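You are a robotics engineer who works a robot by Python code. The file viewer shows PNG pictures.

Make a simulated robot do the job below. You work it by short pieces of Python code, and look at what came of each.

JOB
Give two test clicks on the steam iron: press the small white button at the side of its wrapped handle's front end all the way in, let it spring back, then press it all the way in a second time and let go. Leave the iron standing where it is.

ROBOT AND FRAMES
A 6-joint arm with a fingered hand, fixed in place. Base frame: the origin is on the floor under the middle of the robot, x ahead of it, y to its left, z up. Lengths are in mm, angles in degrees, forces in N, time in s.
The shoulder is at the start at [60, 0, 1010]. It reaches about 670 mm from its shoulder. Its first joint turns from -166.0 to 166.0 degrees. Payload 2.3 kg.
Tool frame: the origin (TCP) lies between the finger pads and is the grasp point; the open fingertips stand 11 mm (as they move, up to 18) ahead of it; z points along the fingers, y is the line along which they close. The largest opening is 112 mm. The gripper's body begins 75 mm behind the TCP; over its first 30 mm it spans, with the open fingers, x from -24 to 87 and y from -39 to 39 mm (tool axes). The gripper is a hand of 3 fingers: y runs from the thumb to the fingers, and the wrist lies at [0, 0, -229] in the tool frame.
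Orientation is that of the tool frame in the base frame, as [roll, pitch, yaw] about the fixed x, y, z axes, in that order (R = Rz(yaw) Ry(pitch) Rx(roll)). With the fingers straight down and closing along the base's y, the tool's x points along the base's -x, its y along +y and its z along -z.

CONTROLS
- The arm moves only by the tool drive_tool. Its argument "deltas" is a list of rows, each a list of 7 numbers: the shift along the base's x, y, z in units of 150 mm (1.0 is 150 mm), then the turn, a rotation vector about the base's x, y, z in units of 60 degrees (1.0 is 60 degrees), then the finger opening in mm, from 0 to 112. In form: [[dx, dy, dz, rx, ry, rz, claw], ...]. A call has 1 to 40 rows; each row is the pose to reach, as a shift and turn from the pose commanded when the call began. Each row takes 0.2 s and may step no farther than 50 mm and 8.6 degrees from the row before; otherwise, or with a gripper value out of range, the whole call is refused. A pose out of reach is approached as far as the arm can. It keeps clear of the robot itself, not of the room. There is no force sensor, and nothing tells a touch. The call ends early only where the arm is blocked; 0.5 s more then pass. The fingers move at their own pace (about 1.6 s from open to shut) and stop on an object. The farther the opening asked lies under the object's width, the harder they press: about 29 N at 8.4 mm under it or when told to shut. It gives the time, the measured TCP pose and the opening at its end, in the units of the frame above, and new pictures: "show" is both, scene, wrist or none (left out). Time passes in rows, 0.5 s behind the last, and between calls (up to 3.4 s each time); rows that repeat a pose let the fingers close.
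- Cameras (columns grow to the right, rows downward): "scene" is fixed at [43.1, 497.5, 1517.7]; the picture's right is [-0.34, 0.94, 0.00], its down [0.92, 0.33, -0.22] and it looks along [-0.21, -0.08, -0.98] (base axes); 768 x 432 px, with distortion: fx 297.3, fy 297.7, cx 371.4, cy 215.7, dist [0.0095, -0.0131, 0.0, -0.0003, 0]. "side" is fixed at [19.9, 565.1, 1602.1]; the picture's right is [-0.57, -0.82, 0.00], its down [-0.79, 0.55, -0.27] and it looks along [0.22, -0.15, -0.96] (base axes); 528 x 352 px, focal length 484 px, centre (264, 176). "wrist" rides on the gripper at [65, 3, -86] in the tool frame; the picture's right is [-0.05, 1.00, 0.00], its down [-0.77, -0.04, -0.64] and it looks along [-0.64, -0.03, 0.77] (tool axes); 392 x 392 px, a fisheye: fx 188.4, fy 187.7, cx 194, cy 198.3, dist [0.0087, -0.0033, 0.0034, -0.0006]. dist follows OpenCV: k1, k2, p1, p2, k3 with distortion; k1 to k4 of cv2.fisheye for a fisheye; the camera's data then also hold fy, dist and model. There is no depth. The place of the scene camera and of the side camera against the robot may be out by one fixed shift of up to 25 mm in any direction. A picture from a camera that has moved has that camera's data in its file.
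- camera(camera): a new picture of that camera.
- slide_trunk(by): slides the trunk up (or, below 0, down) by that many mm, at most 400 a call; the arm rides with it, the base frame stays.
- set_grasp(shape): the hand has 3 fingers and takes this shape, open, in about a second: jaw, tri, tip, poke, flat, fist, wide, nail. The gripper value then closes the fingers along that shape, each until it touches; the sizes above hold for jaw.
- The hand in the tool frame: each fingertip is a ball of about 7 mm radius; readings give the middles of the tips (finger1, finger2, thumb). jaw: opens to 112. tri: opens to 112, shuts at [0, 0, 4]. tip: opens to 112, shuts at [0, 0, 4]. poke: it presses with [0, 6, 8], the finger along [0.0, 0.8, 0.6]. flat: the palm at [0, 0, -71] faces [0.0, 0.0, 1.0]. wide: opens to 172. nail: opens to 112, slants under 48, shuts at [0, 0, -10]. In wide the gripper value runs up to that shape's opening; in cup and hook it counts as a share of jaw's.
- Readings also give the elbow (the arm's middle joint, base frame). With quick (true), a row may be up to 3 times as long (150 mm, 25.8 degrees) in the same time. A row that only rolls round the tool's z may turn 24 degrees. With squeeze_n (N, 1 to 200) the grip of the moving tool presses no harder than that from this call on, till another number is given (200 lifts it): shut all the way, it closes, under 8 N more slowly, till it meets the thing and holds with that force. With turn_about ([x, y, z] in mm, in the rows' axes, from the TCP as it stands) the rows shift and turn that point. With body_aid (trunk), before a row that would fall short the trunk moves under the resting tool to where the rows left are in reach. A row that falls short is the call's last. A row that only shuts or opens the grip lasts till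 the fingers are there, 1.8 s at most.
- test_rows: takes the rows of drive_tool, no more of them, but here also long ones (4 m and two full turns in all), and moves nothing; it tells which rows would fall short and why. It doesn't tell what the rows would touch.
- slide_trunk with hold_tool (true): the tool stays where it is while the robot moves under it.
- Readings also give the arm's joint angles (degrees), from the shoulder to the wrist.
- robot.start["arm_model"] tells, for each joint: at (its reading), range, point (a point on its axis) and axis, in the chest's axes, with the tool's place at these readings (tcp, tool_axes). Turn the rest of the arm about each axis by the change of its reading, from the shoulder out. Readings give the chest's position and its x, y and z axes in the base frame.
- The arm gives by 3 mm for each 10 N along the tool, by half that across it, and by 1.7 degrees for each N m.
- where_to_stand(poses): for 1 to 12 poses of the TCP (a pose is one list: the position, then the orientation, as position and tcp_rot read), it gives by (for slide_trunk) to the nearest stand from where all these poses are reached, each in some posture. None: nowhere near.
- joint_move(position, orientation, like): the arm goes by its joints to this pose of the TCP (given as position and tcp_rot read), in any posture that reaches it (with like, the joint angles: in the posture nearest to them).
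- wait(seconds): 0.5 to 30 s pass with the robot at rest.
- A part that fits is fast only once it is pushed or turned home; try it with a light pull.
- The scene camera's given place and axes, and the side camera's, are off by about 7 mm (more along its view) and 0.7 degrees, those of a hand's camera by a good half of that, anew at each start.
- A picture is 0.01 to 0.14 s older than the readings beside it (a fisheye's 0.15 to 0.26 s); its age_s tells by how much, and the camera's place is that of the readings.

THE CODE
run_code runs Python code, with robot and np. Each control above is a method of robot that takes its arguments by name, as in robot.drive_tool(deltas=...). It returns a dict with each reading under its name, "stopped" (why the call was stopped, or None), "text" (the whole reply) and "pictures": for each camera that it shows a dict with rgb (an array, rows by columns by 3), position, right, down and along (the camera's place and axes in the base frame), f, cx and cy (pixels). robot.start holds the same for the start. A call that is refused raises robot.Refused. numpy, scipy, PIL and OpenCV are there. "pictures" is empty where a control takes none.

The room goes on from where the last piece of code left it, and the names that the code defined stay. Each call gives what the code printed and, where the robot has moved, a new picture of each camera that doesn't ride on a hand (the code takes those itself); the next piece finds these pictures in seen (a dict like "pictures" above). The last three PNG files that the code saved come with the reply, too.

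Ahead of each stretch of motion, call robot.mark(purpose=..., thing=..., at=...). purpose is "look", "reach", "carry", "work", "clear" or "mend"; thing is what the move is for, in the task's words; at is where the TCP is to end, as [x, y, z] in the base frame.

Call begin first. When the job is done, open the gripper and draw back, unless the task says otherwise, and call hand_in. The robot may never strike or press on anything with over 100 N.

Request:
begin()

```text
The code runs in /workdir/runs/start0.
time: 0.0
position: [202.8, 339.9, 1043.3]
tcp_rot: [179.8, -0.2, 179.8]
width: 112.0
shape: jaw
fingertips: [[9.6, 62.5, 4.8], [-9.3, 62.0, 4.7], [-0.2, -62.8, 3.5]]
joint angles: [-71.3, 37.9, 0.0, 30.9, -57.1, 142.8, -75.1]
elbow: [114.5, 156.4, 1173.4]
trunk travel left (down, up): [-365.0, 225.0]
chest position: [25.7, 5.7, 1013.3]
chest axes: [[0.9997, 0.0, -0.025], [-0.0001, 1.0, -0.0058], [0.025, 0.0058, 0.9997]]
at 0 s; pictures: scene, side
```

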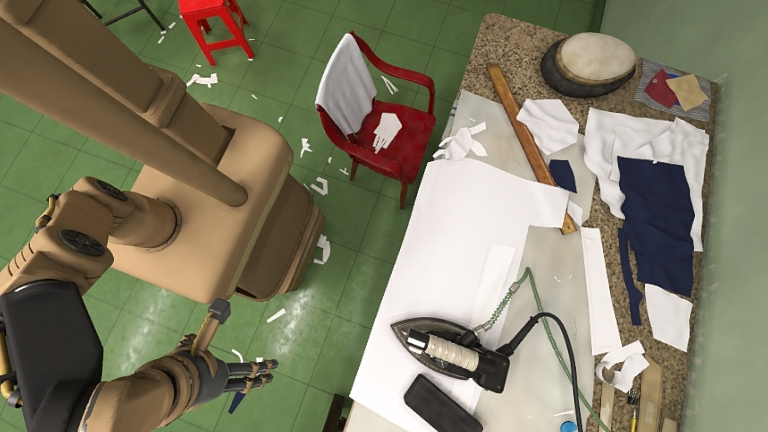

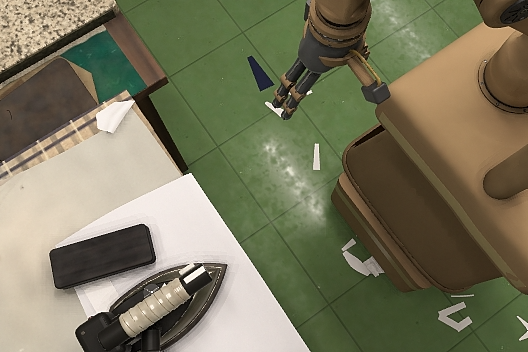

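```python
from PIL import Image
import cv2
print(robot.start.keys())
for k,v in robot.start.items():
    if k!='pictures': print(k, v)
P=robot.start['pictures']
for k,v in P.items():
    print(k,{a:b for a,b in v.items() if a!='rgb'})
def crop(p,box,s,name):
    im=Image.fromarray(p['rgb'] if isinstance(p,dict) else p).crop(box); im=im.resize((im.width*s,im.height*s),Image.BICUBIC); im.save(name)
crop(P['scene'],(380,290,540,410),6,'a.png')
crop(P['side'],(70,240,240,352),6,'b.png')
w=robot.camera(camera='wrist')
print({a:b for a,b in w['pictures']['wrist'].items() if a!='rgb'})
crop(w['pictures']['wrist'],(0,0,392,392),2,'c.png')
```

```text
dict_keys(['stopped', 'text', 'time', 'position', 'tcp_rot', 'width', 'shape', 'fingertips', 'joint angles', 'elbow', 'trunk travel left (down, up)', 'chest position', 'chest axes', 'pictures', 'arm_model'])
stopped None
text time: 0.0
position: [202.8, 339.9, 1043.3]
tcp_rot: [179.8, -0.2, 179.8]
width: 112.0
shape: jaw
fingertips: [[9.6, 62.5, 4.8], [-9.3, 62.0, 4.7], [-0.2, -62.8, 3.5]]
joint angles: [-71.3, 37.9, 0.0, 30.9, -57.1, 142.8, -75.1]
elbow: [114.5, 156.4, 1173.4]
trunk travel left (down, up): [-365.0, 225.0]
chest position: [25.7, 5.7, 1013.3]
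chest axes: [[0.9997, 0.0, -0.025], [-0.0001, 1.0, -0.0058], [0.025, 0.0058, 0.9997]]
time 0.0
position [202.8, 339.9, 1043.3]
tcp_rot [179.8, -0.2, 179.8]
width 112.0
shape jaw
fingertips [[9.6, 62.5, 4.8], [-9.3, 62.0, 4.7], [-0.2, -62.8, 3.5]]
joint angles [-71.3, 37.9, 0.0, 30.9, -57.1, 142.8, -75.1]
elbow [114.5, 156.4, 1173.4]
trunk travel left (down, up) [-365.0, 225.0]
chest position [25.7, 5.7, 1013.3]
chest axes [[0.9997, 0.0, -0.025], [-0.0001, 1.0, -0.0058], [0.025, 0.0058, 0.9997]]
arm_model {'at': [-71.32, 37.9, 0.0, 30.88, -57.12, 142.79, -75.06], 'range': [[-164.0, 164.0], [-84.0, 118.0], [0.0, 0.0], [2.0, 147.0], [-164.0, 164.0], [-164.0, 164.0], [-172.0, 172.0]], 'point': [[38.3, -5.0, -143.4], [34.8, -5.8, -2.2], [47.0, 33.8, 52.5], [83.3, 148.8, 162.1], [98.7, 197.9, 215.2], [140.3, 324.4, 269.0], [143.5, 325.5, 199.1]], 'axis': [[0.025, 0.0058, -0.9997], [-0.947, 0.3203, -0.0218], [0.0, 0.0, 0.0], [-0.947, 0.3203, -0.0218], [0.2894, 0.881, 0.3744], [-0.1993, 0.8445, -0.4971], [0.0464, 0.0153, -0.9988]], 'slides': [False, False, False, False, False, False, False], 'tcp': [150.9, 327.9, 40.5], 'tool_axes': [[-0.9989, 0.0013, -0.0464], [0.0006, 0.9999, 0.0153], [0.0464, 0.0153, -0.9988]]}
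scene {'position': array([  43.1,  497.5, 1517.7]), 'right': array([-0.3407,  0.9402,  0.    ]), 'down': array([ 0.917 ,  0.3323, -0.2205]), 'along': array([-0.2073, -0.0751, -0.9754]), 'f': 297.3, 'cx': 371.4, 'cy': 215.7, 'fy': 297.7, 'dist': array([ 0.0095, -0.0131,  0.    , -0.0003,  0.    ]), 'model': 'radial', 'age_s': 0.1}
wrist {'position': array([ 137.9,  342.5, 1130.1]), 'right': array([0.0468, 0.9989, 0.0043]), 'down': array([ 0.7735, -0.0391,  0.6327]), 'along': array([ 0.6321, -0.0263, -0.7745]), 'f': 188.4, 'cx': 194.0, 'cy': 198.3, 'fy': 187.7, 'dist': array([ 0.0087, -0.0033,  0.0034, -0.0006]), 'model': 'fisheye', 'age_s': 0.204}
side {'position': array([  19.9,  565.1, 1602.1]), 'right': array([-0.5685, -0.8227,  0.    ]), 'down': array([-0.7922,  0.5475, -0.2696]), 'along': array([ 0.2218, -0.1533, -0.963 ]), 'f': 483.6, 'cx': 264.0, 'cy': 176.0, 'age_s': 0.109}
{'position': array([ 137.9,  342.5, 1130.1]), 'right': array([0.0468, 0.9989, 0.0043]), 'down': array([ 0.7735, -0.0391,  0.6327]), 'along': array([ 0.6321, -0.0263, -0.7745]), 'f': 188.4, 'cx': 194.0, 'cy': 198.3, 'fy': 187.7, 'dist': array([ 0.0087, -0.0033,  0.0034, -0.0006]), 'model': 'fisheye', 'age_s': 0.204}
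at 0 s; pictures: a.png, b.png, c.png
```

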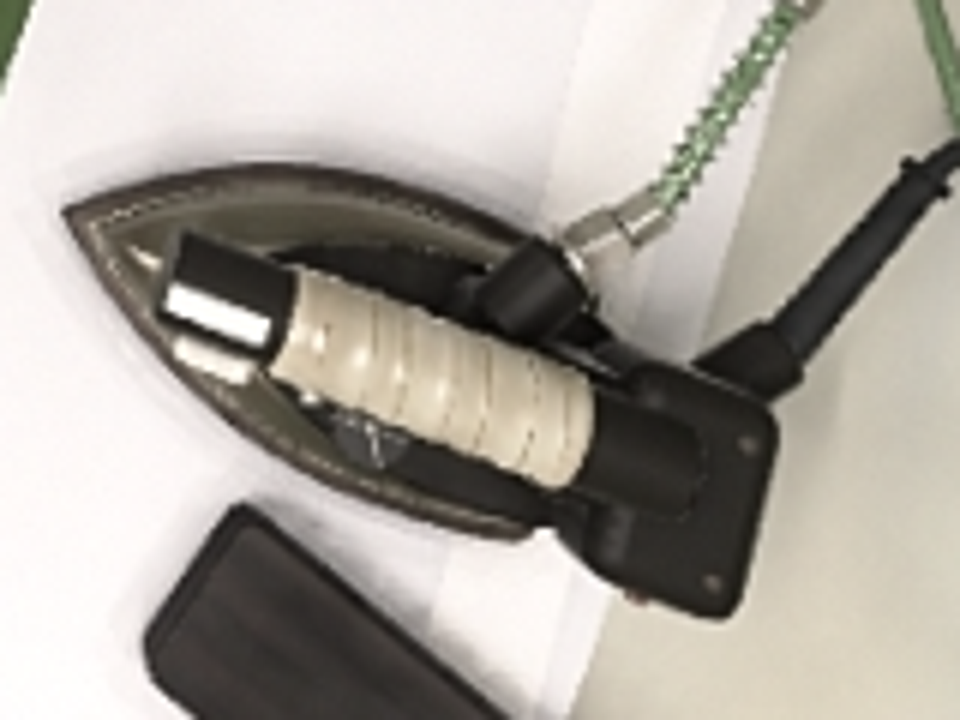

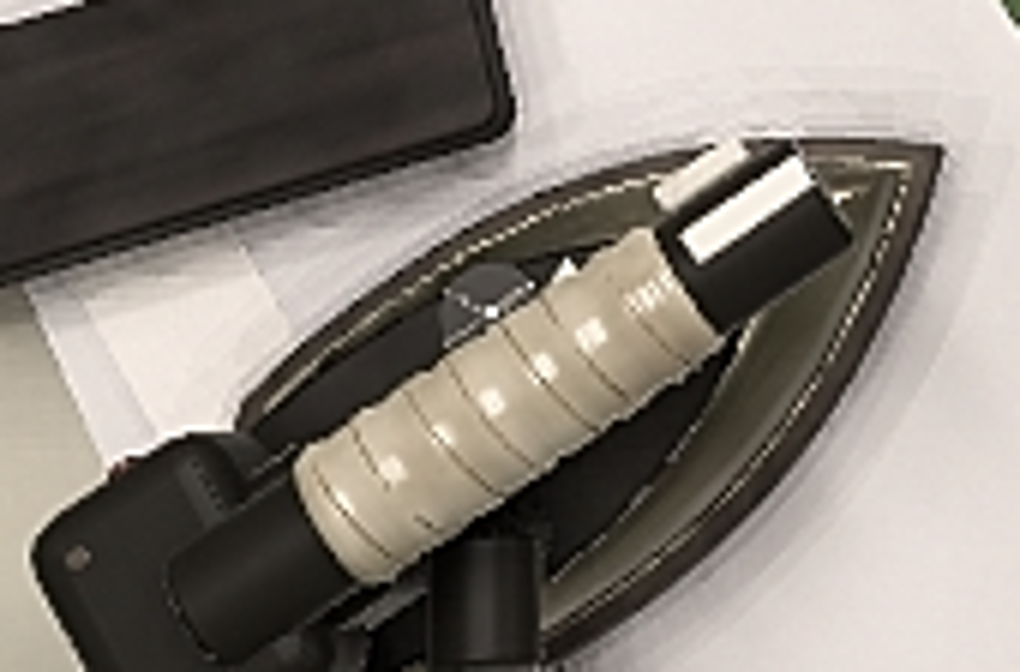

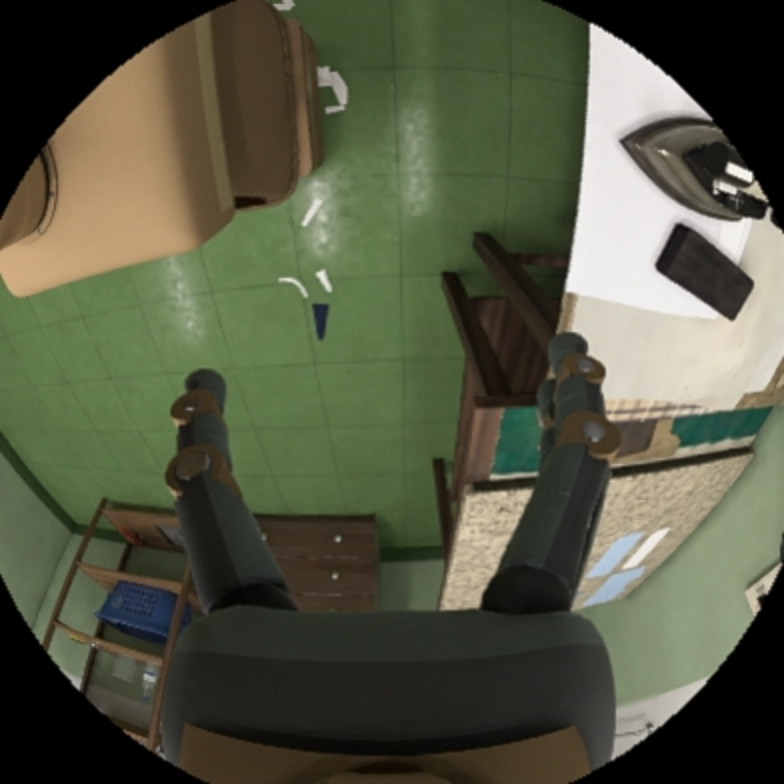

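```python
from scipy.spatial.transform import Rotation as Rot
from scipy.optimize import least_squares
def ray(p,u,v):
    K=np.array([[p['f'],0,p['cx']],[0,p.get('fy',p['f']),p['cy']],[0,0,1.]])
    pt=np.array([[[u,v]]],float)
    if p.get('model')=='fisheye': n=cv2.fisheye.undistortPoints(pt,K,np.array(p['dist'],float))[0,0]
    elif 'dist' in p: n=cv2.undistortPoints(pt,K,np.array(p['dist'],float))[0,0]
    else: n=[(u-p['cx'])/p['f'],(v-p['cy'])/p['f']]
    d=n[0]*p['right']+n[1]*p['down']+p['along']
    return np.array(p['position']),d/np.linalg.norm(d)
def proj(p,X):
    X=np.atleast_2d(X).astype(float)-p['position']
    c=np.stack([X@p['right'],X@p['down'],X@p['along']],1)
    fx,fy=p['f'],p.get('fy',p['f'])
    if p.get('model')=='fisheye':
        r=np.hypot(c[:,0],c[:,1]); th=np.arctan2(r,c[:,2]); k=p['dist']
        td=th*(1+k[0]*th**2+k[1]*th**4+k[2]*th**6+k[3]*th**8)
        return np.stack([fx*td*c[:,0]/r+p['cx'],fy*td*c[:,1]/r+p['cy']],1)
    K=np.array([[fx,0,p['cx']],[0,fy,p['cy']],[0,0,1.]])
    return cv2.projectPoints(c,np.zeros(3),np.zeros(3),K,np.array(p.get('dist',np.zeros(5)),float))[0][:,0]
def tri(obs):
    A=np.zeros((3,3));b=np.zeros(3)
    rs=[ray(*o) for o in obs]
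    for o,d in rs:
        M=np.eye(3)-np.outer(d,d);A+=M;b+=M@o
    X=np.linalg.solve(A,b)
    return X,[round(float(np.linalg.norm(np.cross(X-o,d))),1) for o,d in rs]
def atz(p,u,v,z):
    o,d=ray(p,u,v); return o+d*(z-o[2])/d[2]
W0=w['pictures']['wrist']
crop(W0,(300,45,392,170),8,'c.png')
S,D=P['scene'],P['side']
def sc(x,y): return (S,380+(x+.5)/6-.5,290+(y+.5)/6-.5)
def sd(x,y): return (D,70+(x+.5)/6-.5,240+(y+.5)/6-.5)
def w0(x,y): return (W0,(x+.5)/2-.5,(y+.5)/2-.5)
np.set_printoptions(precision=1,suppress=True)
print('tip',tri([sc(63,212),sd(943,146),w0(621,141)]))
print('btn',tri([sc(212,362),sd(702,172),w0(726,188)]))
print('hl',tri([sc(218,315),sd(748,210),w0(739,172)]))
print('paper corner',tri([(S,349,396),(D,191,173),w0(565,292)]))
print('screw',tri([sc(711,583),sd(77,556)]))
```

```text
tip (array([119.5, 572.7, 769.3]), [0.4, 0.5, 0.1])
btn (array([136.7, 624.8, 872.1]), [0.1, 0.5, 0.5])
hl (array([119.9, 619. , 889.2]), [0.1, 0.3, 0.3])
paper corner (array([296.5, 535.9, 759. ]), [1.7, 2.5, 0.8])
screw (array([141.1, 789.2, 894.5]), [0.4, 0.4])
at 0 s; pictures: c.png
```

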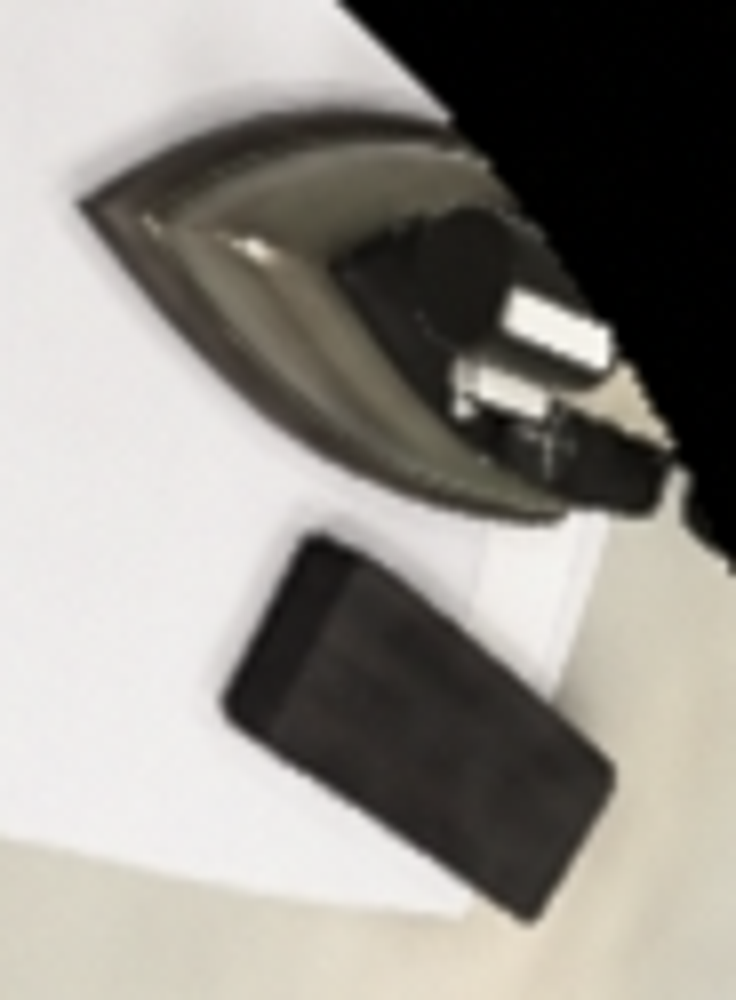

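```python
for nm,o in dict(s_fr_far=sc(183,232),s_fr_near=sc(155,312),s_wr_far=sc(300,268),s_wr_near=sc(268,368),s_re_far=sc(590,378),s_re_near=sc(555,488),s_b1=sc(172,352),s_b2=sc(243,385),
   d_fr_far=sd(853,238),d_fr_near=sd(790,140),d_wr_far=sd(722,335),d_wr_near=sd(652,226),d_re_far=sd(372,585),d_re_near=sd(295,460),d_b1=sd(738,137),d_b2=sd(652,190)).items():
    print(nm,atz(*o,875))
def Rof(r): return Rot.from_euler('xyz',r['tcp_rot'],degrees=True)
def Rdown(yaw): return Rot.from_euler('xyz',[180,0,180+yaw],degrees=True)
cur=robot.start
def rows_to(p0,R0,way,step=35,ang=7.5):
    # way: list of (pos,R,opening)
    rows=[];pp,RR=np.array(p0,float),R0;ww=way[0][2]
    for (p,R,wd) in way:
        p=np.array(p,float);rv=(R*RR.inv()).as_rotvec()
        n=max(1,int(np.ceil(max(np.linalg.norm(p-pp)/step,np.degrees(np.linalg.norm(rv))/ang))))
        for i in range(1,n+1):
            t=i/n;q=pp+(p-pp)*t;Q=Rot.from_rotvec(rv*t)*RR
            rows.append(list((q-p0)/150)+list(np.degrees((Q*R0.inv()).as_rotvec())/60)+[wd])
        pp,RR=p,R
    return [[float(x) for x in r] for r in rows]
p0=np.array(cur['position']);R0=Rof(cur)
rows=rows_to(p0,R0,[([120,615,950],Rdown(90),70),([120,625,880],Rdown(90),70)])
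print(robot.test_rows(deltas=rows)['text'])
```

```text
s_fr_far [100.6 602.3 875. ]
s_fr_near [127.9 601.4 875. ]
s_wr_far [ 98.  643.1 875. ]
s_wr_near [131.6 642.5 875. ]
s_re_far [ 97.9 744.6 875. ]
s_re_near [134.4 742.7 875. ]
s_b1 [137.8 610.7 875. ]
s_b2 [139.5 636.2 875. ]
d_fr_far [101.2 602.5 875. ]
d_fr_near [130.  602.4 875. ]
d_wr_far [ 99.9 641.3 875. ]
d_wr_near [131.7 641.6 875. ]
d_re_far [ 98.3 740.8 875. ]
d_re_near [133.6 741.5 875. ]
d_b1 [138.  612.6 875. ]
d_b2 [139.1 637.  875. ]
would fall short: row 1, 2, 3, 4, 5, 6, 7, 8, 9, 10, 11, 12, 13, 14, 15, 16 (row 1: the arm is stretched; short by 16.0 mm and 5.0 degrees; no clear posture reaches the last pose from here; with body_aid the robot looks for a place from which the rows are in reach)
fingertips at the last pose, as now bent (base frame): [[56.0, 612.0, 875.0], [56.0, 632.0, 875.0], [181.0, 622.0, 873.0]]
at 0 s; pictures: scene, side
```

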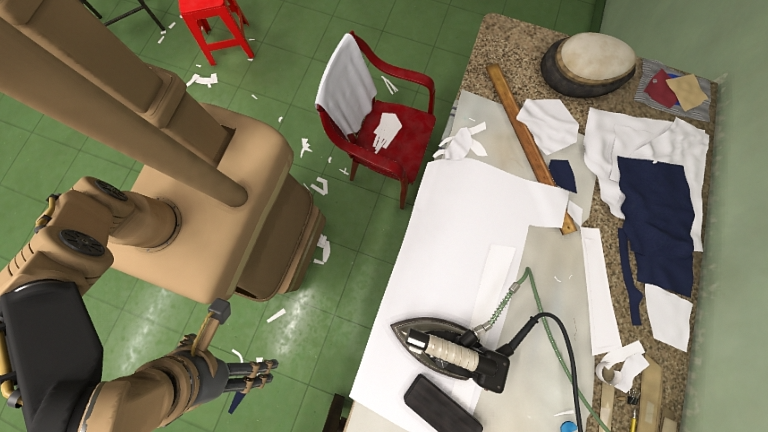

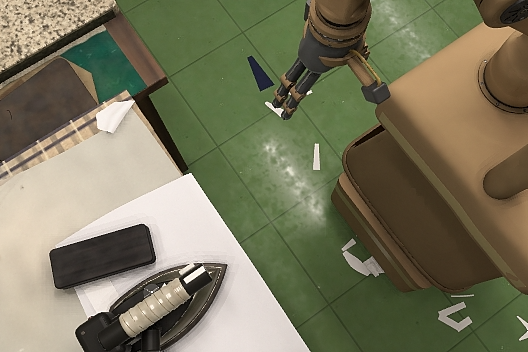

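```python
am=robot.start['arm_model']
q0=np.array(am['at']);AX=np.array(am['axis']);PT=np.array(am['point']);RG=np.array(am['range'])
Cp=np.array(robot.start['chest position']);CR=np.array(robot.start['chest axes']).T
def fk(q,dz=0,full=False):
    R=np.eye(3);t=np.zeros(3);pts=[]
    for i in range(7):
        pts.append(Cp+[0,0,dz]+CR@(R@PT[i]+t))
        if np.linalg.norm(AX[i])<.5: continue
        Ri=Rot.from_rotvec(AX[i]/np.linalg.norm(AX[i])*np.radians(q[i]-q0[i])).as_matrix()
        t=t+R@(PT[i]-Ri@PT[i]);R=R@Ri
    p=Cp+[0,0,dz]+CR@(R@np.array(am['tcp'])+t);Rt=Rot.from_matrix(CR@R@np.array(am['tool_axes']).T)
    return (p,Rt,pts) if full else (p,Rt)
print(fk(q0)[0],fk(q0)[1].as_euler('xyz',degrees=True))
idx=[0,1,3,4,5,6]
def ik(p,R,qi,dz=0):
    def f(x):
        q=np.zeros(7);q[idx]=x;a,b=fk(q,dz)
        return np.r_[a-p,200*(b*R.inv()).as_rotvec()]
    x0=np.clip(np.array(qi,float)[idx],RG[idx,0]+.01,RG[idx,1]-.01)
    s=least_squares(f,x0,bounds=(RG[idx,0],RG[idx,1]),max_nfev=60)
    q=np.zeros(7);q[idx]=s.x
    return q,np.linalg.norm(s.fun)
def Rp(pitch,side=-1,yaw=0):
    z=np.array([0,np.cos(np.radians(pitch)),-np.sin(np.radians(pitch))]);y=np.array([side,0,0.])
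    return Rot.from_euler('z',yaw,degrees=True)*Rot.from_matrix(np.stack([np.cross(y,z),y,z],1))
rng=np.random.default_rng(0)
for side in(-1,1):
  for pitch in (0,15,25,35):
    for dz in (0,-100):
        sols=[]
        for k in range(8):
            qi=q0.copy(); qi[4:]=rng.uniform(-150,150,3); qi[1]=70
            q,e=ik(np.array([118,620,873.]),Rp(pitch,side),qi,dz)
            if e<1 and not any(np.abs(q-s).max()<2 for s in sols): sols.append(q)
        print(side,pitch,dz,sols)
```

```text
[ 177.5  333.8 1048.1] [179.5   1.2 179.9]
-1 0 0 [array([-81.6,  83. ,   0. ,  54.5,   3.6, -56.1, -67.5]), array([-81.6,  83. ,   0. ,  54.5, 153.8,  56.1,  82.7])]
-1 0 -100 [array([-81.6,  62.5,   0. ,  68.7, 154.6,  48.7,  86.7]), array([-81.6,  62.5,   0. ,  68.7,   0.2, -48.7, -67.8])]
-1 15 0 [array([-81.8,  72. ,   0. ,  60.3,  -8.6, -32.7, -68.8])]
-1 15 -100 [array([-81.8,  55.9,   0. ,  64.8, 147.4,  20. , 109.3])]
-1 25 0 [array([-82.1,  69.4,   0. ,  54.5, 136.9,  13. , 122.6]), array([-82.1,  69.4,   0. ,  54.5, -36.6, -13. , -50.8])]
-1 25 -100 [array([ -82.1,   56.6,    0. ,   52.7, -126.4,  -10.7,   38.8]), array([ -82.1,   56.6,    0. ,   52.7,   48.1,   10.7, -146.5])]
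-1 35 0 [array([ -82.4,   73.2,    0. ,   36.7,   17.5,   19.1, -120.6]), array([ -82.4,   73.1,    0. ,   36.8, -152.9,  -19.1,   68.9])]
-1 35 -100 []
1 0 0 [array([-81.6,  83. ,   0. ,  54.5,   3.6, -56.1, 112.5]), array([-81.6,  83. ,   0. ,  54.5, 153.8,  56.1, -97.3])]
1 0 -100 [array([-81.6,  62.5,   0. ,  68.7,   0.1, -48.7, 112.2]), array([-81.6,  62.5,   0. ,  68.7, 154.6,  48.7, -93.3])]
1 15 0 [array([-81.8,  72. ,   0. ,  60.3,  -8.6, -32.7, 111.2]), array([-81.8,  72.1,   0. ,  60.3, 154.7,  32.7, -85.5])]
1 15 -100 [array([-81.8,  55.9,   0. ,  64.7, 147.3,  20. , -70.7]), array([-81.8,  55.9,   0. ,  64.7, -22.6, -20. , 119.4])]
1 25 0 [array([-82.1,  69.4,   0. ,  54.5, 136.9,  13. , -57.3]), array([-82.1,  69.4,   0. ,  54.5, -36.6, -13. , 129.2])]
1 25 -100 [array([-82.1,  56.6,   0. ,  52.7,  48. ,  10.8,  33.6]), array([ -82.1,   56.6,    0. ,   52.7, -126.5,  -10.7, -141.1])]
1 35 0 [array([-82.4,  73.2,   0. ,  36.6,  17.4,  19.2,  59.4])]
1 35 -100 []
at 0 s; pictures: none, as the robot has not moved
```

```python
def tips(r): return np.array(r['position'])+Rof(r).apply(np.array(r['fingertips']))
def overlay(p,pts,box,s,name,col=(255,0,0)):
    im=np.array(Image.fromarray(p['rgb']).crop(box).resize(((box[2]-box[0])*s,(box[3]-box[1])*s),Image.BICUBIC))
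    for u,v in proj(p,pts): cv2.circle(im,(int(round((u-box[0]+.5)*s-.5)),int(round((v-box[1]+.5)*s-.5))),4,col,1)
    Image.fromarray(im).save(name)
T=tips(robot.start);print(T)
overlay(S,T,(170,320,300,420),6,'a.png');overlay(D,T,(250,30,360,130),6,'b.png')
for pitch in (28,32,35,38):
    for dz in (30,0,-50,-100):
        R=Rp(pitch);out=[]
        for back in (0,60):
            q,e=ik(np.array([118,620,873.])-R.apply([0,0,back]),R,[-82,70,0,36,17,19,-120],dz);out.append((q,round(e,1)))
        print(pitch,dz,out)
for pitch in (25,30,35,40):
    R=Rp(pitch); print(pitch,robot.where_to_stand(poses=[[118,620,873]+[float(x) for x in R.as_euler('xyz',degrees=True)]])['text'])
```

```text
[[ 193.4  402.4 1038.8]
 [ 212.3  401.9 1038.8]
 [ 202.8  277.1 1039.6]]
28 30 [(array([ -82.2,   77.7,    0. ,   40.5,   74.3,    8. , -172. ]), np.float64(7.6)), (array([ -82. ,   57.5,    0. ,   67.3,   74.3,    6.9, -172. ]), np.float64(31.9))]
28 0 [(array([ -82.2,   71. ,    0. ,   46.7,   74.3,    8. , -172. ]), np.float64(4.9)), (array([ -81.9,   52.2,    0. ,   70.9,   74.2,    7.3, -172. ]), np.float64(25.4))]
28 -50 [(array([ -82.2,   62.6,    0. ,   51.4,   56.5,    9.3, -154.6]), np.float64(0.0)), (array([ -81.5,   44.6,    0. ,   75.1,   73.7,    8.2, -172. ]), np.float64(12.8))]
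28 -100 [(array([ -82.2,   58.2,    0. ,   46.7,   23.3,   17.4, -124.9]), np.float64(0.0)), (array([ -81. ,   38.4,    0. ,   76.7,   65.5,    9.8, -164.5]), np.float64(0.0))]
32 30 [(array([ -82.3,   76. ,    0. ,   41.9,   54.2,    9. , -152.6]), np.float64(0.0)), (array([ -81.8,   56.4,    0. ,   68.8,   73.8,    7.4, -172. ]), np.float64(18.0))]
32 0 [(array([ -82.3,   70.9,    0. ,   44.2,   40. ,   11.1, -139.2]), np.float64(0.0)), (array([ -81.7,   51.4,    0. ,   72.1,   73.5,    7.8, -172. ]), np.float64(11.4))]
32 -50 [(array([ -82.3,   64.8,    0. ,   43.1,   20.2,   18.2, -122.6]), np.float64(0.0)), (array([ -81.3,   44.1,    0. ,   75.2,   66.4,    9.2, -165.4]), np.float64(0.0))]
32 -100 [(array([ -82.3,   62.4,    0. ,   34.4,    7.2,   30.3, -115.3]), np.float64(0.0)), (array([ -81.3,   40. ,    0. ,   68.9,   24.9,   17.6, -127.5]), np.float64(0.0))]
35 30 [(array([ -82.4,   78.1,    0. ,   34.6,   22.5,   16.2, -124.3]), np.float64(0.0)), (array([ -81.7,   55.7,    0. ,   69.8,   73.3,    7.7, -172. ]), np.float64(7.5))]
35 0 [(array([ -82.4,   73.2,    0. ,   36.7,   17.5,   19.1, -120.6]), np.float64(0.0)), (array([ -81.5,   50.8,    0. ,   72.9,   73. ,    8.3, -172. ]), np.float64(0.9))]
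35 -50 [(array([ -82.4,   68.2,    0. ,   33.4,    8. ,   28.2, -115.4]), np.float64(0.0)), (array([ -81.5,   45.2,    0. ,   69.6,   30.3,   14.5, -131.9]), np.float64(0.0))]
35 -100 [(array([ -82.4,   70.5,    0. ,   15.5,   -2.1,   45.6, -113.8]), np.float64(1.8)), (array([ -81.5,   42.1,    0. ,   61.7,   11.9,   26.1, -118.7]), np.float64(0.0))]
38 30 [(array([ -82.5,   86. ,    0. ,   15.5,    4.8,   31.6, -114.1]), np.float64(0.2)), (array([ -81.7,   55.5,    0. ,   68.9,   57. ,    8.8, -156.4]), np.float64(0.0))]
38 0 [(array([ -82.5,   79.5,    0. ,   21. ,    4. ,   32.9, -114. ]), np.float64(0.0)), (array([ -81.7,   51.7,    0. ,   67.8,   33.7,   12.7, -134.7]), np.float64(0.0))]
38 -50 [(array([ -82.6,   75.8,    0. ,   15.5,   -1.4,   42.9, -113.5]), np.float64(2.1)), (array([ -81.7,   47. ,    0. ,   62.8,   14.2,   22.6, -119.8]), np.float64(0.0))]
38 -100 [(array([ -82.6,   69.9,    0. ,   15.5,   -4.1,   48.3, -113.5]), np.float64(8.6)), (array([ -81.7,   45.2,    0. ,   52.8,    3.6,   35.9, -115.4]), np.float64(0.0))]
25 by: 0.0
30 by: None
35 by: None
40 by: None
at 0 s; pictures: scene, side, a.png, b.png
```

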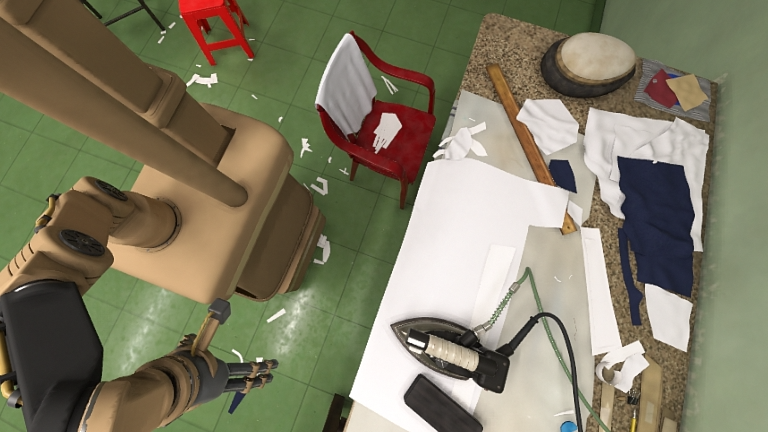

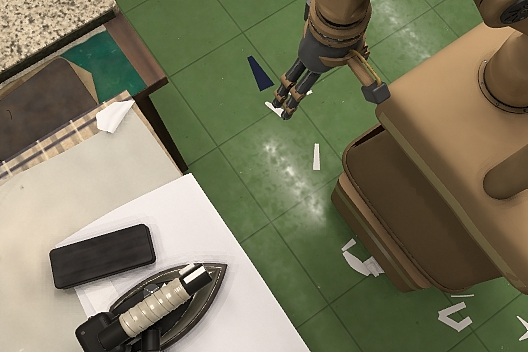

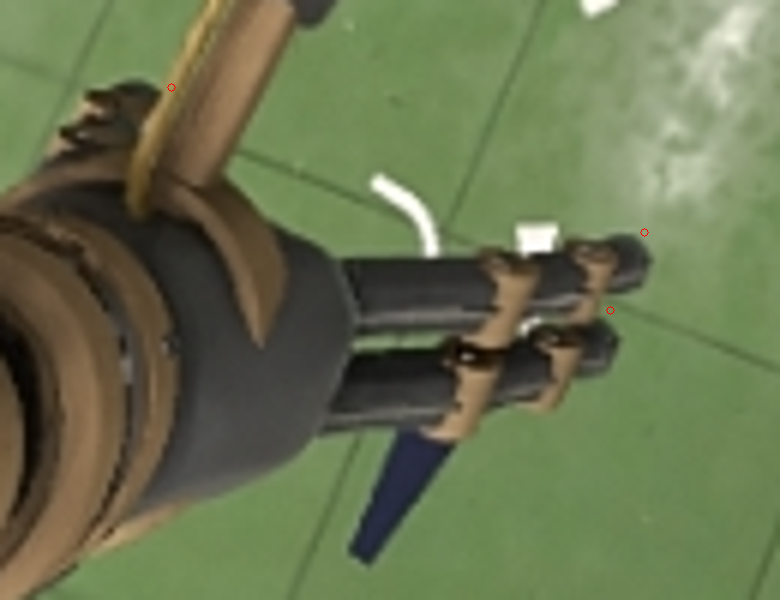

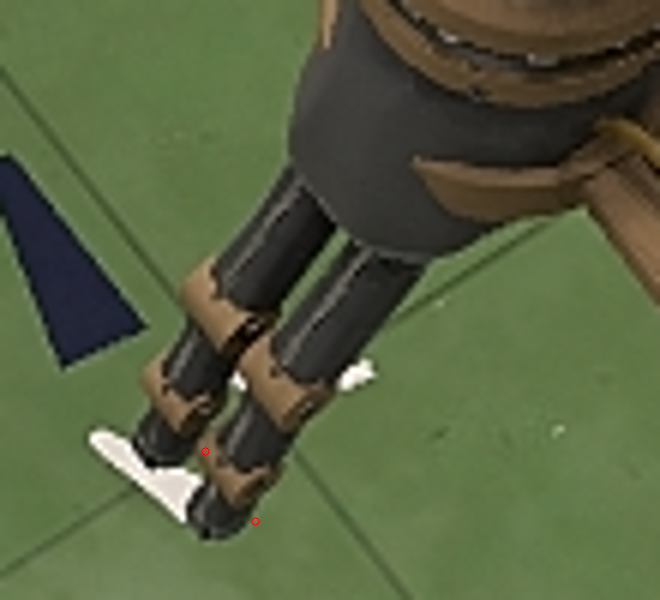

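```python
R15=Rp(15)
goal=np.array([112,620,873.])
pre=goal-R15.apply([0,0,85]);print(pre,R15.as_euler('xyz',degrees=True))
q1,e=ik(pre,R15,[-81.8,72,0,60.3,-8.6,-32.7,-68.8]);print(q1,e)
for t in np.linspace(0,1,11):
    p,R,pts=fk(q0+(q1-q0)*t,full=True)
    print(round(t,1),p,'z',np.round(R.apply([0,0,1]),2).tolist(),'cam',p+R.apply([80,0,-86]),'f',p+R.apply([0,65,10]),p+R.apply([0,-65,10]),'off line',round(np.linalg.norm(np.cross(p-fk(q0)[0],pre-fk(q0)[0]))/np.linalg.norm(pre-fk(q0)[0])))
eul=[float(x) for x in R15.as_euler('xyz',degrees=True)]
print(robot.where_to_stand(poses=[[float(x) for x in pre]+eul,[112,630,870]+eul])['text'])
```

```text
[112.  537.9 895. ] [180.  75. -90.]
[-80.8  51.7   0.  101.1   3.  -56.4 -69.4] 2.740757281530674e-13
0.0 [ 177.5  333.8 1048.1] z [0.02, 0.01, -1.0] cam [  95.7  333.1 1132.4] f [ 177.8  398.9 1038.7] [ 177.7  268.9 1037.5] off line 0
0.1 [ 208.7  353.4 1018.6] z [0.16, 0.02, -0.99] cam [ 118.   334.8 1090.9] f [ 196.2  417.1 1007.5] [ 224.3  290.1 1010. ] off line 40
0.2 [229.5 383.3 990.3] z [0.26, 0.09, -0.96] cam [ 137.6  343.  1051.4] f [204.9 443.1 978.6] [259.3 325.1 982.8] off line 71
0.3 [238.  418.9 962.8] z [0.31, 0.2, -0.93] cam [ 151.8  356.9 1013.1] f [202.4 473.2 951.7] [279.8 368.7 955.3] off line 90
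0.4 [234.4 455.7 937.2] z [0.32, 0.34, -0.89] cam [159.2 374.3 976.1] f [189.7 503.  927.8] [285.5 415.1 928.9] off line 97
0.5 [221.  489.3 915.3] z [0.29, 0.48, -0.83] cam [159.6 392.6 941.4] f [169.2 529.2 908.4] [278.6 459.  905.8] off line 94
0.6 [201.  516.7 898.9] z [0.24, 0.62, -0.75] cam [154.1 409.6 910.3] f [144.  549.2 894.5] [262.7 496.6 888.3] off line 82
0.7 [178.  535.9 888.8] z [0.17, 0.74, -0.65] cam [144.8 423.3 884. ] f [117.4 561.4 886.7] [241.9 525.1 878. ] off line 65
0.8 [154.7 545.9 885.3] z [0.11, 0.84, -0.53] cam [133.7 432.5 863.4] f [ 91.8 565.3 884.5] [219.7 543.3 875.6] off line 44
0.9 [132.7 546.5 887.8] z [0.05, 0.92, -0.4] cam [122.4 436.2 848.7] f [ 68.4 560.6 886.9] [197.9 550.7 880.8] off line 23
1.0 [112.  537.9 895. ] z [0.0, 0.97, -0.26] cam [112.  434.1 840. ] f [ 47.  547.6 892.4] [177.  547.6 892.4] off line 0
by: -100.0
at 0 s; pictures: scene, side
```

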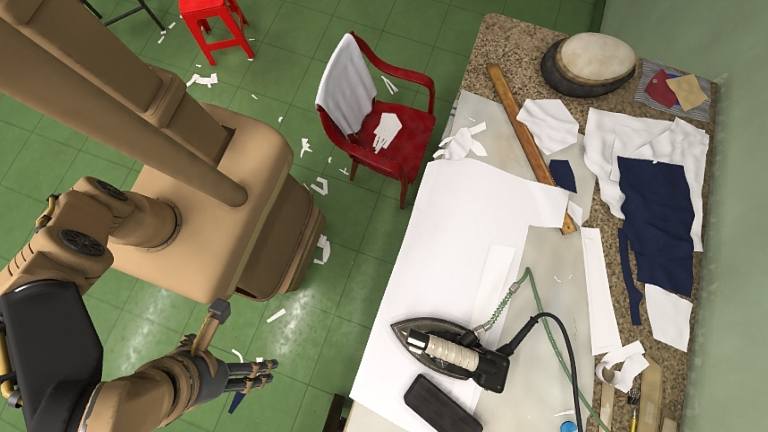

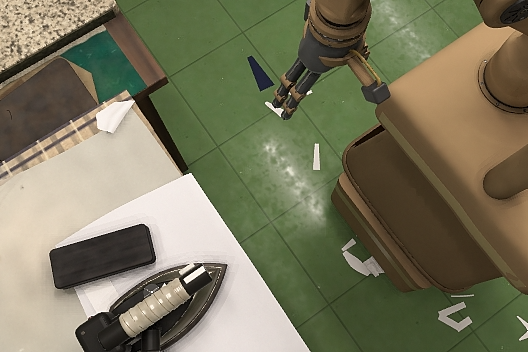

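```python
import warnings;warnings.filterwarnings('ignore')
for pitch in (0,5,10,15,20,25):
    R=Rp(pitch);eul=[float(x) for x in R.as_euler('xyz',degrees=True)]
    out=[]
    for back in (85,60,30,0,-10,-20):
        p=goal-R.apply([0,0,back])
        out.append(robot.where_to_stand(poses=[[float(x) for x in p]+eul])['text'])
    print(pitch,eul,out)
```

```text
0 [-90.0, 90.0, 0.0] ['by: 0.0', 'by: -100.0', 'by: -100.0', 'by: -100.0', 'by: -100.0', 'by: -100.0']
5 [180.0, 85.0, -90.0] ['by: 0.0', 'by: 0.0', 'by: -100.0', 'by: -100.0', 'by: -100.0', 'by: -100.0']
10 [180.0, 80.00000000000001, -90.0] ['by: 0.0', 'by: 0.0', 'by: -100.0', 'by: -100.0', 'by: -100.0', 'by: -100.0']
15 [180.0, 75.00000000000001, -90.0] ['by: 0.0', 'by: 0.0', 'by: -100.0', 'by: -100.0', 'by: -100.0', 'by: None']
20 [180.0, 70.00000000000003, -90.0] ['by: 0.0', 'by: 0.0', 'by: 0.0', 'by: 0.0', 'by: -100.0', 'by: None']
25 [180.0, 65.0, -90.0] ['by: 0.0', 'by: 0.0', 'by: 0.0', 'by: 0.0', 'by: None', 'by: None']
at 0 s; pictures: scene, side
```

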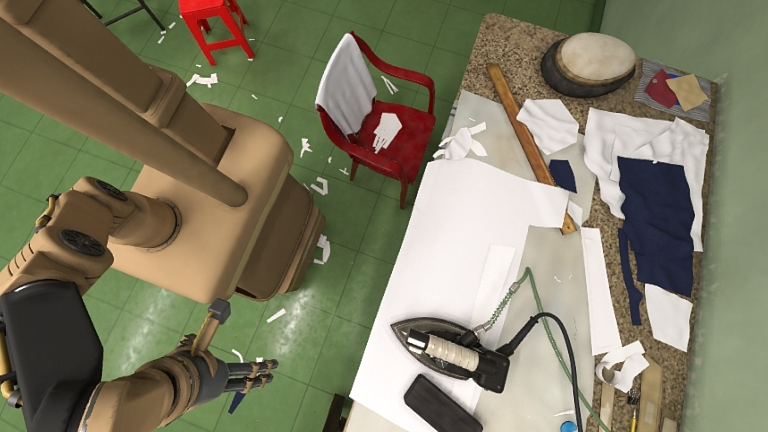

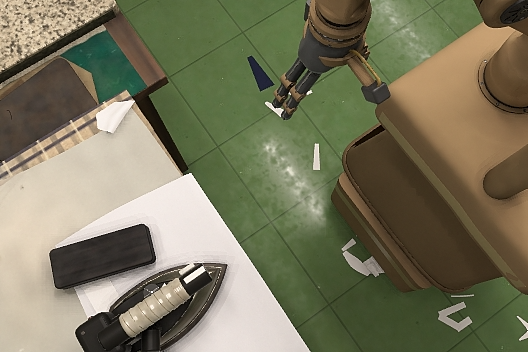

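```python
print('edge',atz(S,349,396,760),atz(S,428,162,760),atz(D,191,173,760),atz(D,310,351,760))
R10=Rp(10)
pre=goal-R10.apply([0,0,80]);print(pre)
q1,e=ik(pre,R10,[-81.8,50,0,90,0,-45,-68.8],-100);print(q1,e)
print(ik(goal,R10,q1,-100),ik(goal+[0,12,0],R10,q1,-100))
for t in np.linspace(0,1,11):
    p,R,pts=fk(q0+(q1-q0)*t,-100,full=True)
    print(round(t,1),p,'cam',p+R.apply([87,0,-86]),'f',p+R.apply([0,69,10]),p+R.apply([0,-71,10]))
```

```text
edge [297.8 535.2 760. ] [-311.2  533.1  760. ] [293.7 536.6 760. ] [-74.5 538.6 760. ]
[112.  541.2 886.9]
[-80.7  37.9   0.  103.2  -1.  -48.7 -68.5] 2.107286361098111e-13
(array([-82.6,  57. ,   0. ,  68.2,  -9.2, -30.2, -68.4]), np.float64(7.276263135941112e-13)) (array([-82.8,  60.5,   0. ,  60.7, -12.5, -25.8, -67. ]), np.float64(3.7010113395419626e-13))
0.0 [177.5 333.8 948.1] cam [  88.7  333.1 1032.2] f [177.8 402.9 938.8] [177.7 262.9 937.4]
0.1 [207.6 350.9 926.9] cam [109.8 330.8 997.5] f [195.  418.7 916.6] [223.8 281.7 917.4]
0.2 [228.4 378.3 907.8] cam [129.3 335.6 965.3] f [203.5 442.5 897.3] [259.6 314.3 899.1]
0.3 [238.  412.1 890.5] cam [144.5 347.  935. ] f [201.7 470.9 880.9] [282.  356.2 881.7]
0.4 [236.2 448.1 875.7] cam [153.7 363.2 906.5] f [190.3 499.9 867.7] [290.4 402.1 866.3]
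0.5 [224.6 482.1 864.6] cam [156.4 381.8 880.5] f [170.9 526.2 858.8] [286.3 447.1 854.3]
0.6 [205.7 511.  858.4] cam [153.2 400.5 858. ] f [146.2 547.1 855. ] [272.5 487.1 847.6]
0.7 [182.8 532.3 857.9] cam [145.4 417.2 839.8] f [119.1 560.7 856.4] [252.4 518.8 847.3]
0.8 [158.5 544.8 863. ] cam [135.  430.3 826.7] f [ 92.1 566.  862.7] [229.5 540.6 853.9]
0.9 [134.6 547.7 873.1] cam [123.4 438.7 818.9] f [ 66.6 562.8 872.8] [206.  551.4 866.8]
1.0 [112.  541.2 886.9] cam [112.  441.4 816.1] f [ 43.  551.1 885.2] [183.  551.1 885.2]
at 0 s; pictures: none, as the robot has not moved
```

```python
pre=np.array([111,538,885.])
robot.mark(purpose='reach',thing="small white button on the steam iron's handle",at=[float(x) for x in pre])
r=robot.slide_trunk(by=-100);print(r['text'])
eul=[180.,80.,-90.]
r=robot.joint_move(position=[float(x) for x in pre],orientation=eul,like=[float(x) for x in q1]);print(r['text'])
W1=robot.camera(camera='wrist')['pictures']['wrist'];r1=r
print({a:b for a,b in W1.items() if a!='rgb'})
crop(W1,(0,0,392,392),3,'c.png')
```

```text
time: 1.8
position: [203.1, 338.5, 944.7]
tcp_rot: [179.6, 0.2, 179.8]
width: 112.0
shape: jaw
fingertips: [[9.6, 62.5, 4.8], [-9.3, 62.0, 4.7], [-0.2, -62.8, 3.5]]
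joint angles: [-71.2, 37.0, 0.0, 32.8, -55.5, 140.1, -73.2]
elbow: [112.4, 154.3, 1077.3]
trunk travel left (down, up): [-265.0, 325.0]
chest position: [23.9, 4.8, 914.1]
chest axes: [[0.9997, 0.0001, -0.0256], [-0.0002, 1.0, -0.0057], [0.0256, 0.0057, 0.9997]]
time: 6.1
position: [110.8, 537.6, 884.9]
tcp_rot: [179.6, 79.7, -90.2]
width: 112.0
shape: jaw
fingertips: [[9.6, 62.5, 4.8], [-9.3, 62.0, 4.7], [-0.2, -64.1, 3.7]]
joint angles: [-84.8, 36.0, 0.0, 107.5, 6.0, -50.9, -73.6]
elbow: [75.8, 156.7, 1076.4]
trunk travel left (down, up): [-265.0, 325.0]
chest position: [23.7, 5.0, 914.1]
chest axes: [[0.9997, 0.0, -0.0256], [-0.0002, 1.0, -0.0059], [0.0256, 0.0059, 0.9997]]
{'position': array([108.1, 440.9, 836.1]), 'right': array([-1.,  0.,  0.]), 'down': array([ 0. , -0.5,  0.9]), 'along': array([0. , 0.9, 0.5]), 'f': 188.4, 'cx': 194.0, 'cy': 198.3, 'fy': 187.7, 'dist': array([ 0., -0.,  0., -0.]), 'model': 'fisheye', 'age_s': 0.213}
at 6 s; pictures: scene, side, c.png
```

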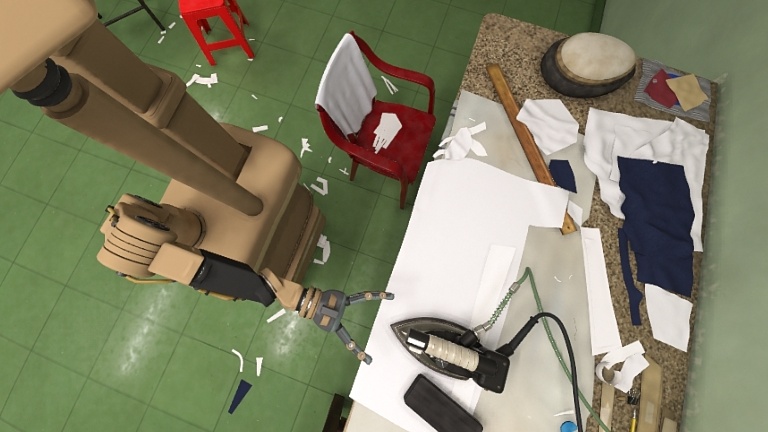

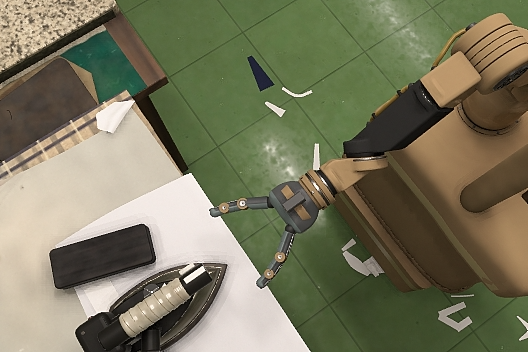

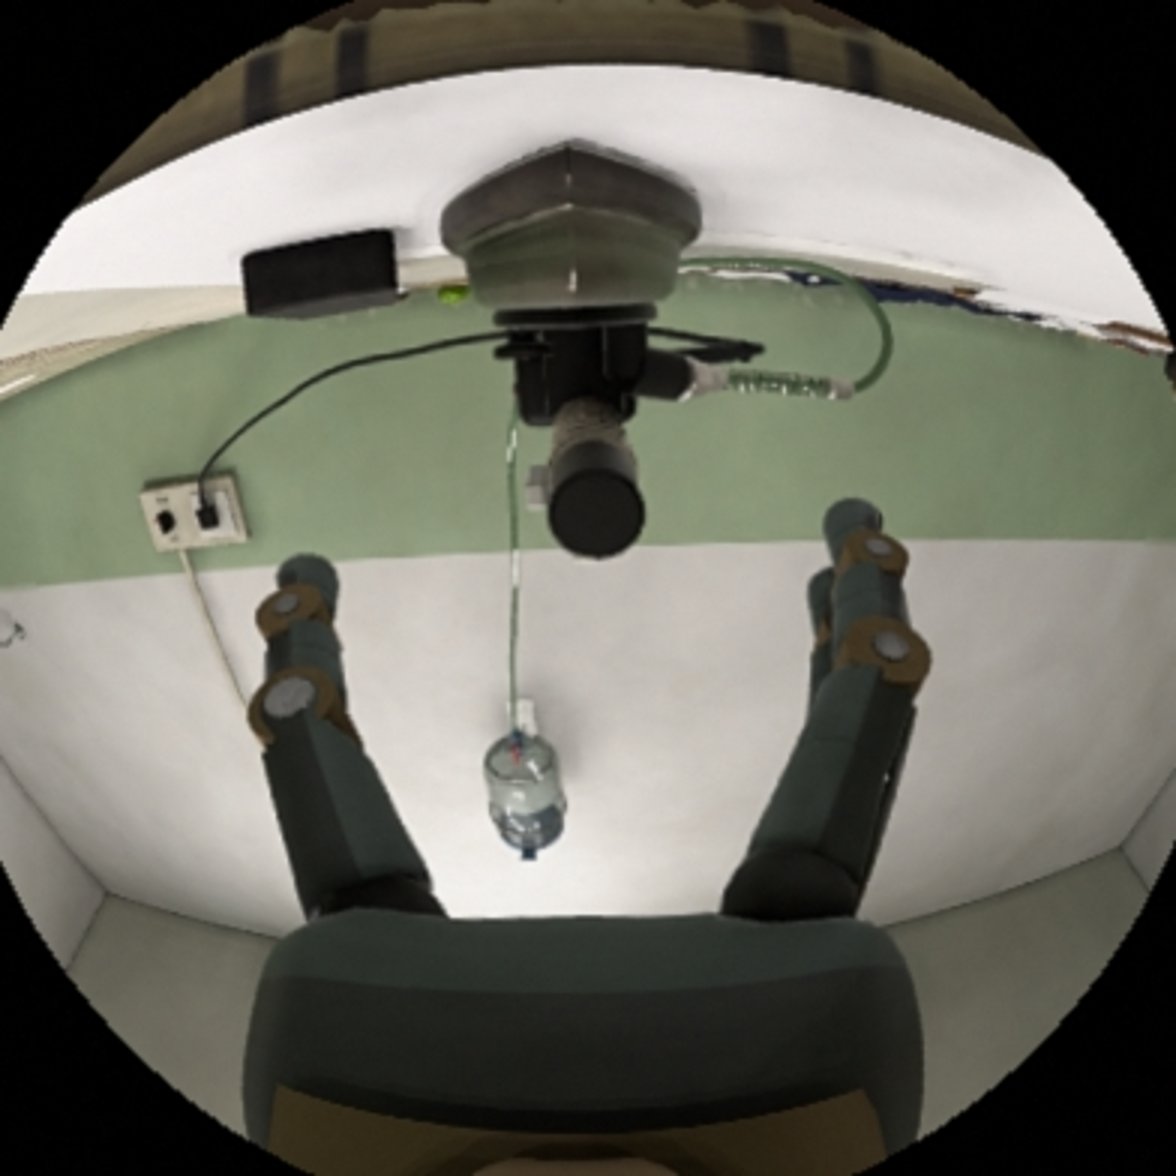

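```python
S1,D1=seen['scene'],seen['side']
def avg(cam,n=8):
    ps=[robot.camera(camera=cam)['pictures'][cam] for _ in range(n)]
    p=dict(ps[-1]);p['rgb']=np.mean([x['rgb'].astype(float) for x in ps],0).round().astype(np.uint8);return p
W1=avg('wrist',4)
T=tips(r1);print(T, proj(W1,T))
crop(W1,(160,120,230,195),12,'a.png')
overlay(S1,T,(340,280,450,375),9,'b.png');overlay(D1,T,(160,195,290,310),8,'c.png')
```

```text
[[ 48.3 540.4 874.7]
 [ 48.8 543.7 893.3]
 [174.9 541.5 884.4]] [[294.8 170.3]
 [287.2 194.4]
 [ 96.8 191.6]]
at 6 s; pictures: a.png, b.png, c.png
```

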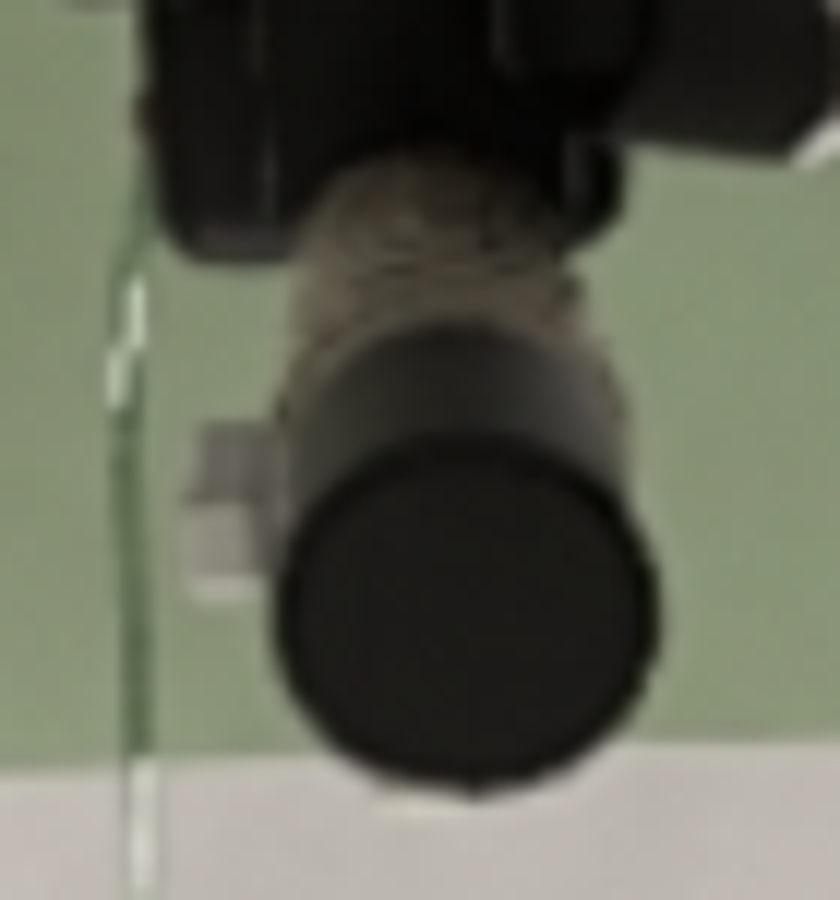

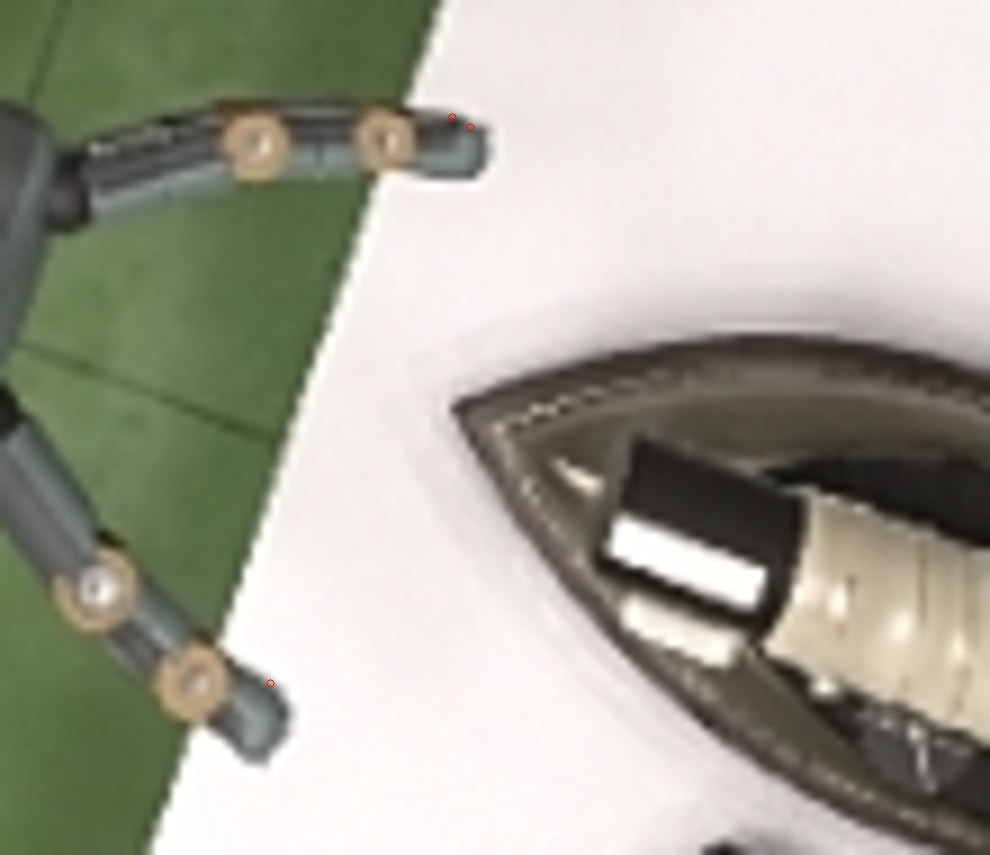

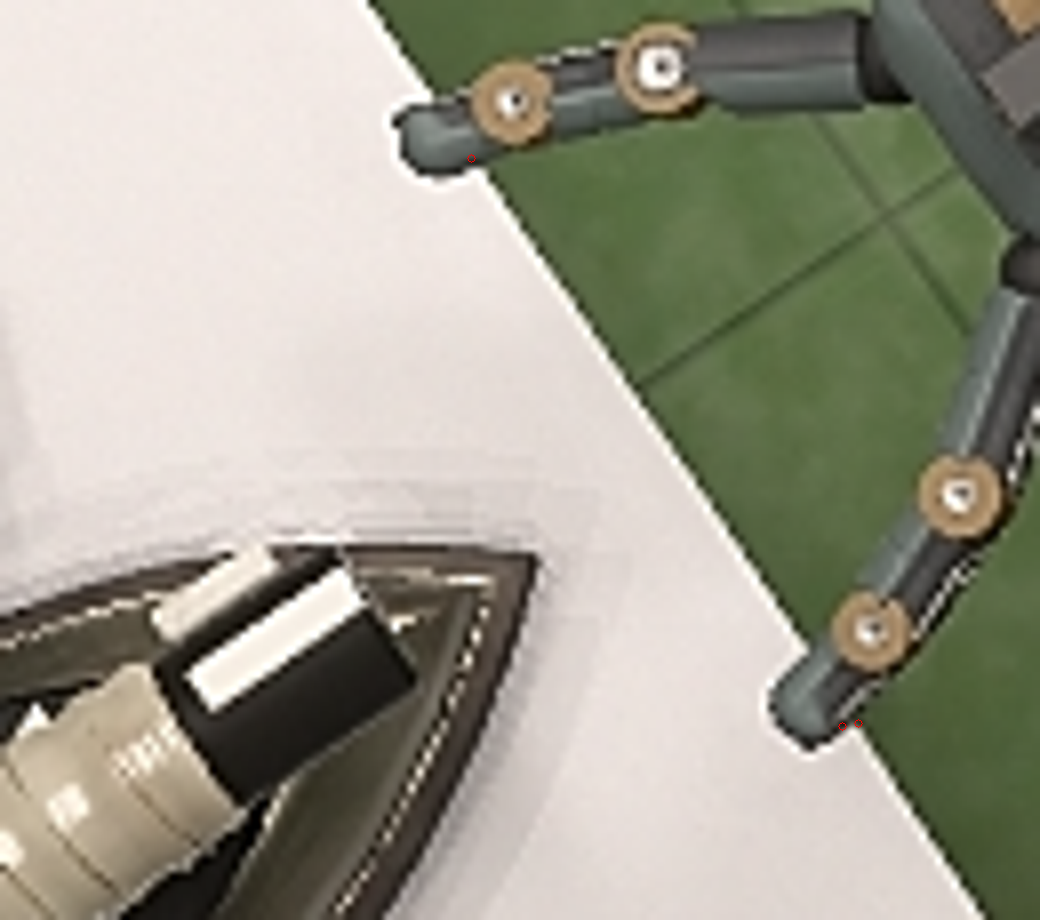

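```python
crop(W1,(80,170,130,220),12,'a.png');crop(W1,(260,155,310,205),12,'b.png');crop(W1,(140,35,245,115),9,'c.png')
```

```text
at 6 s; pictures: a.png, b.png, c.png
```

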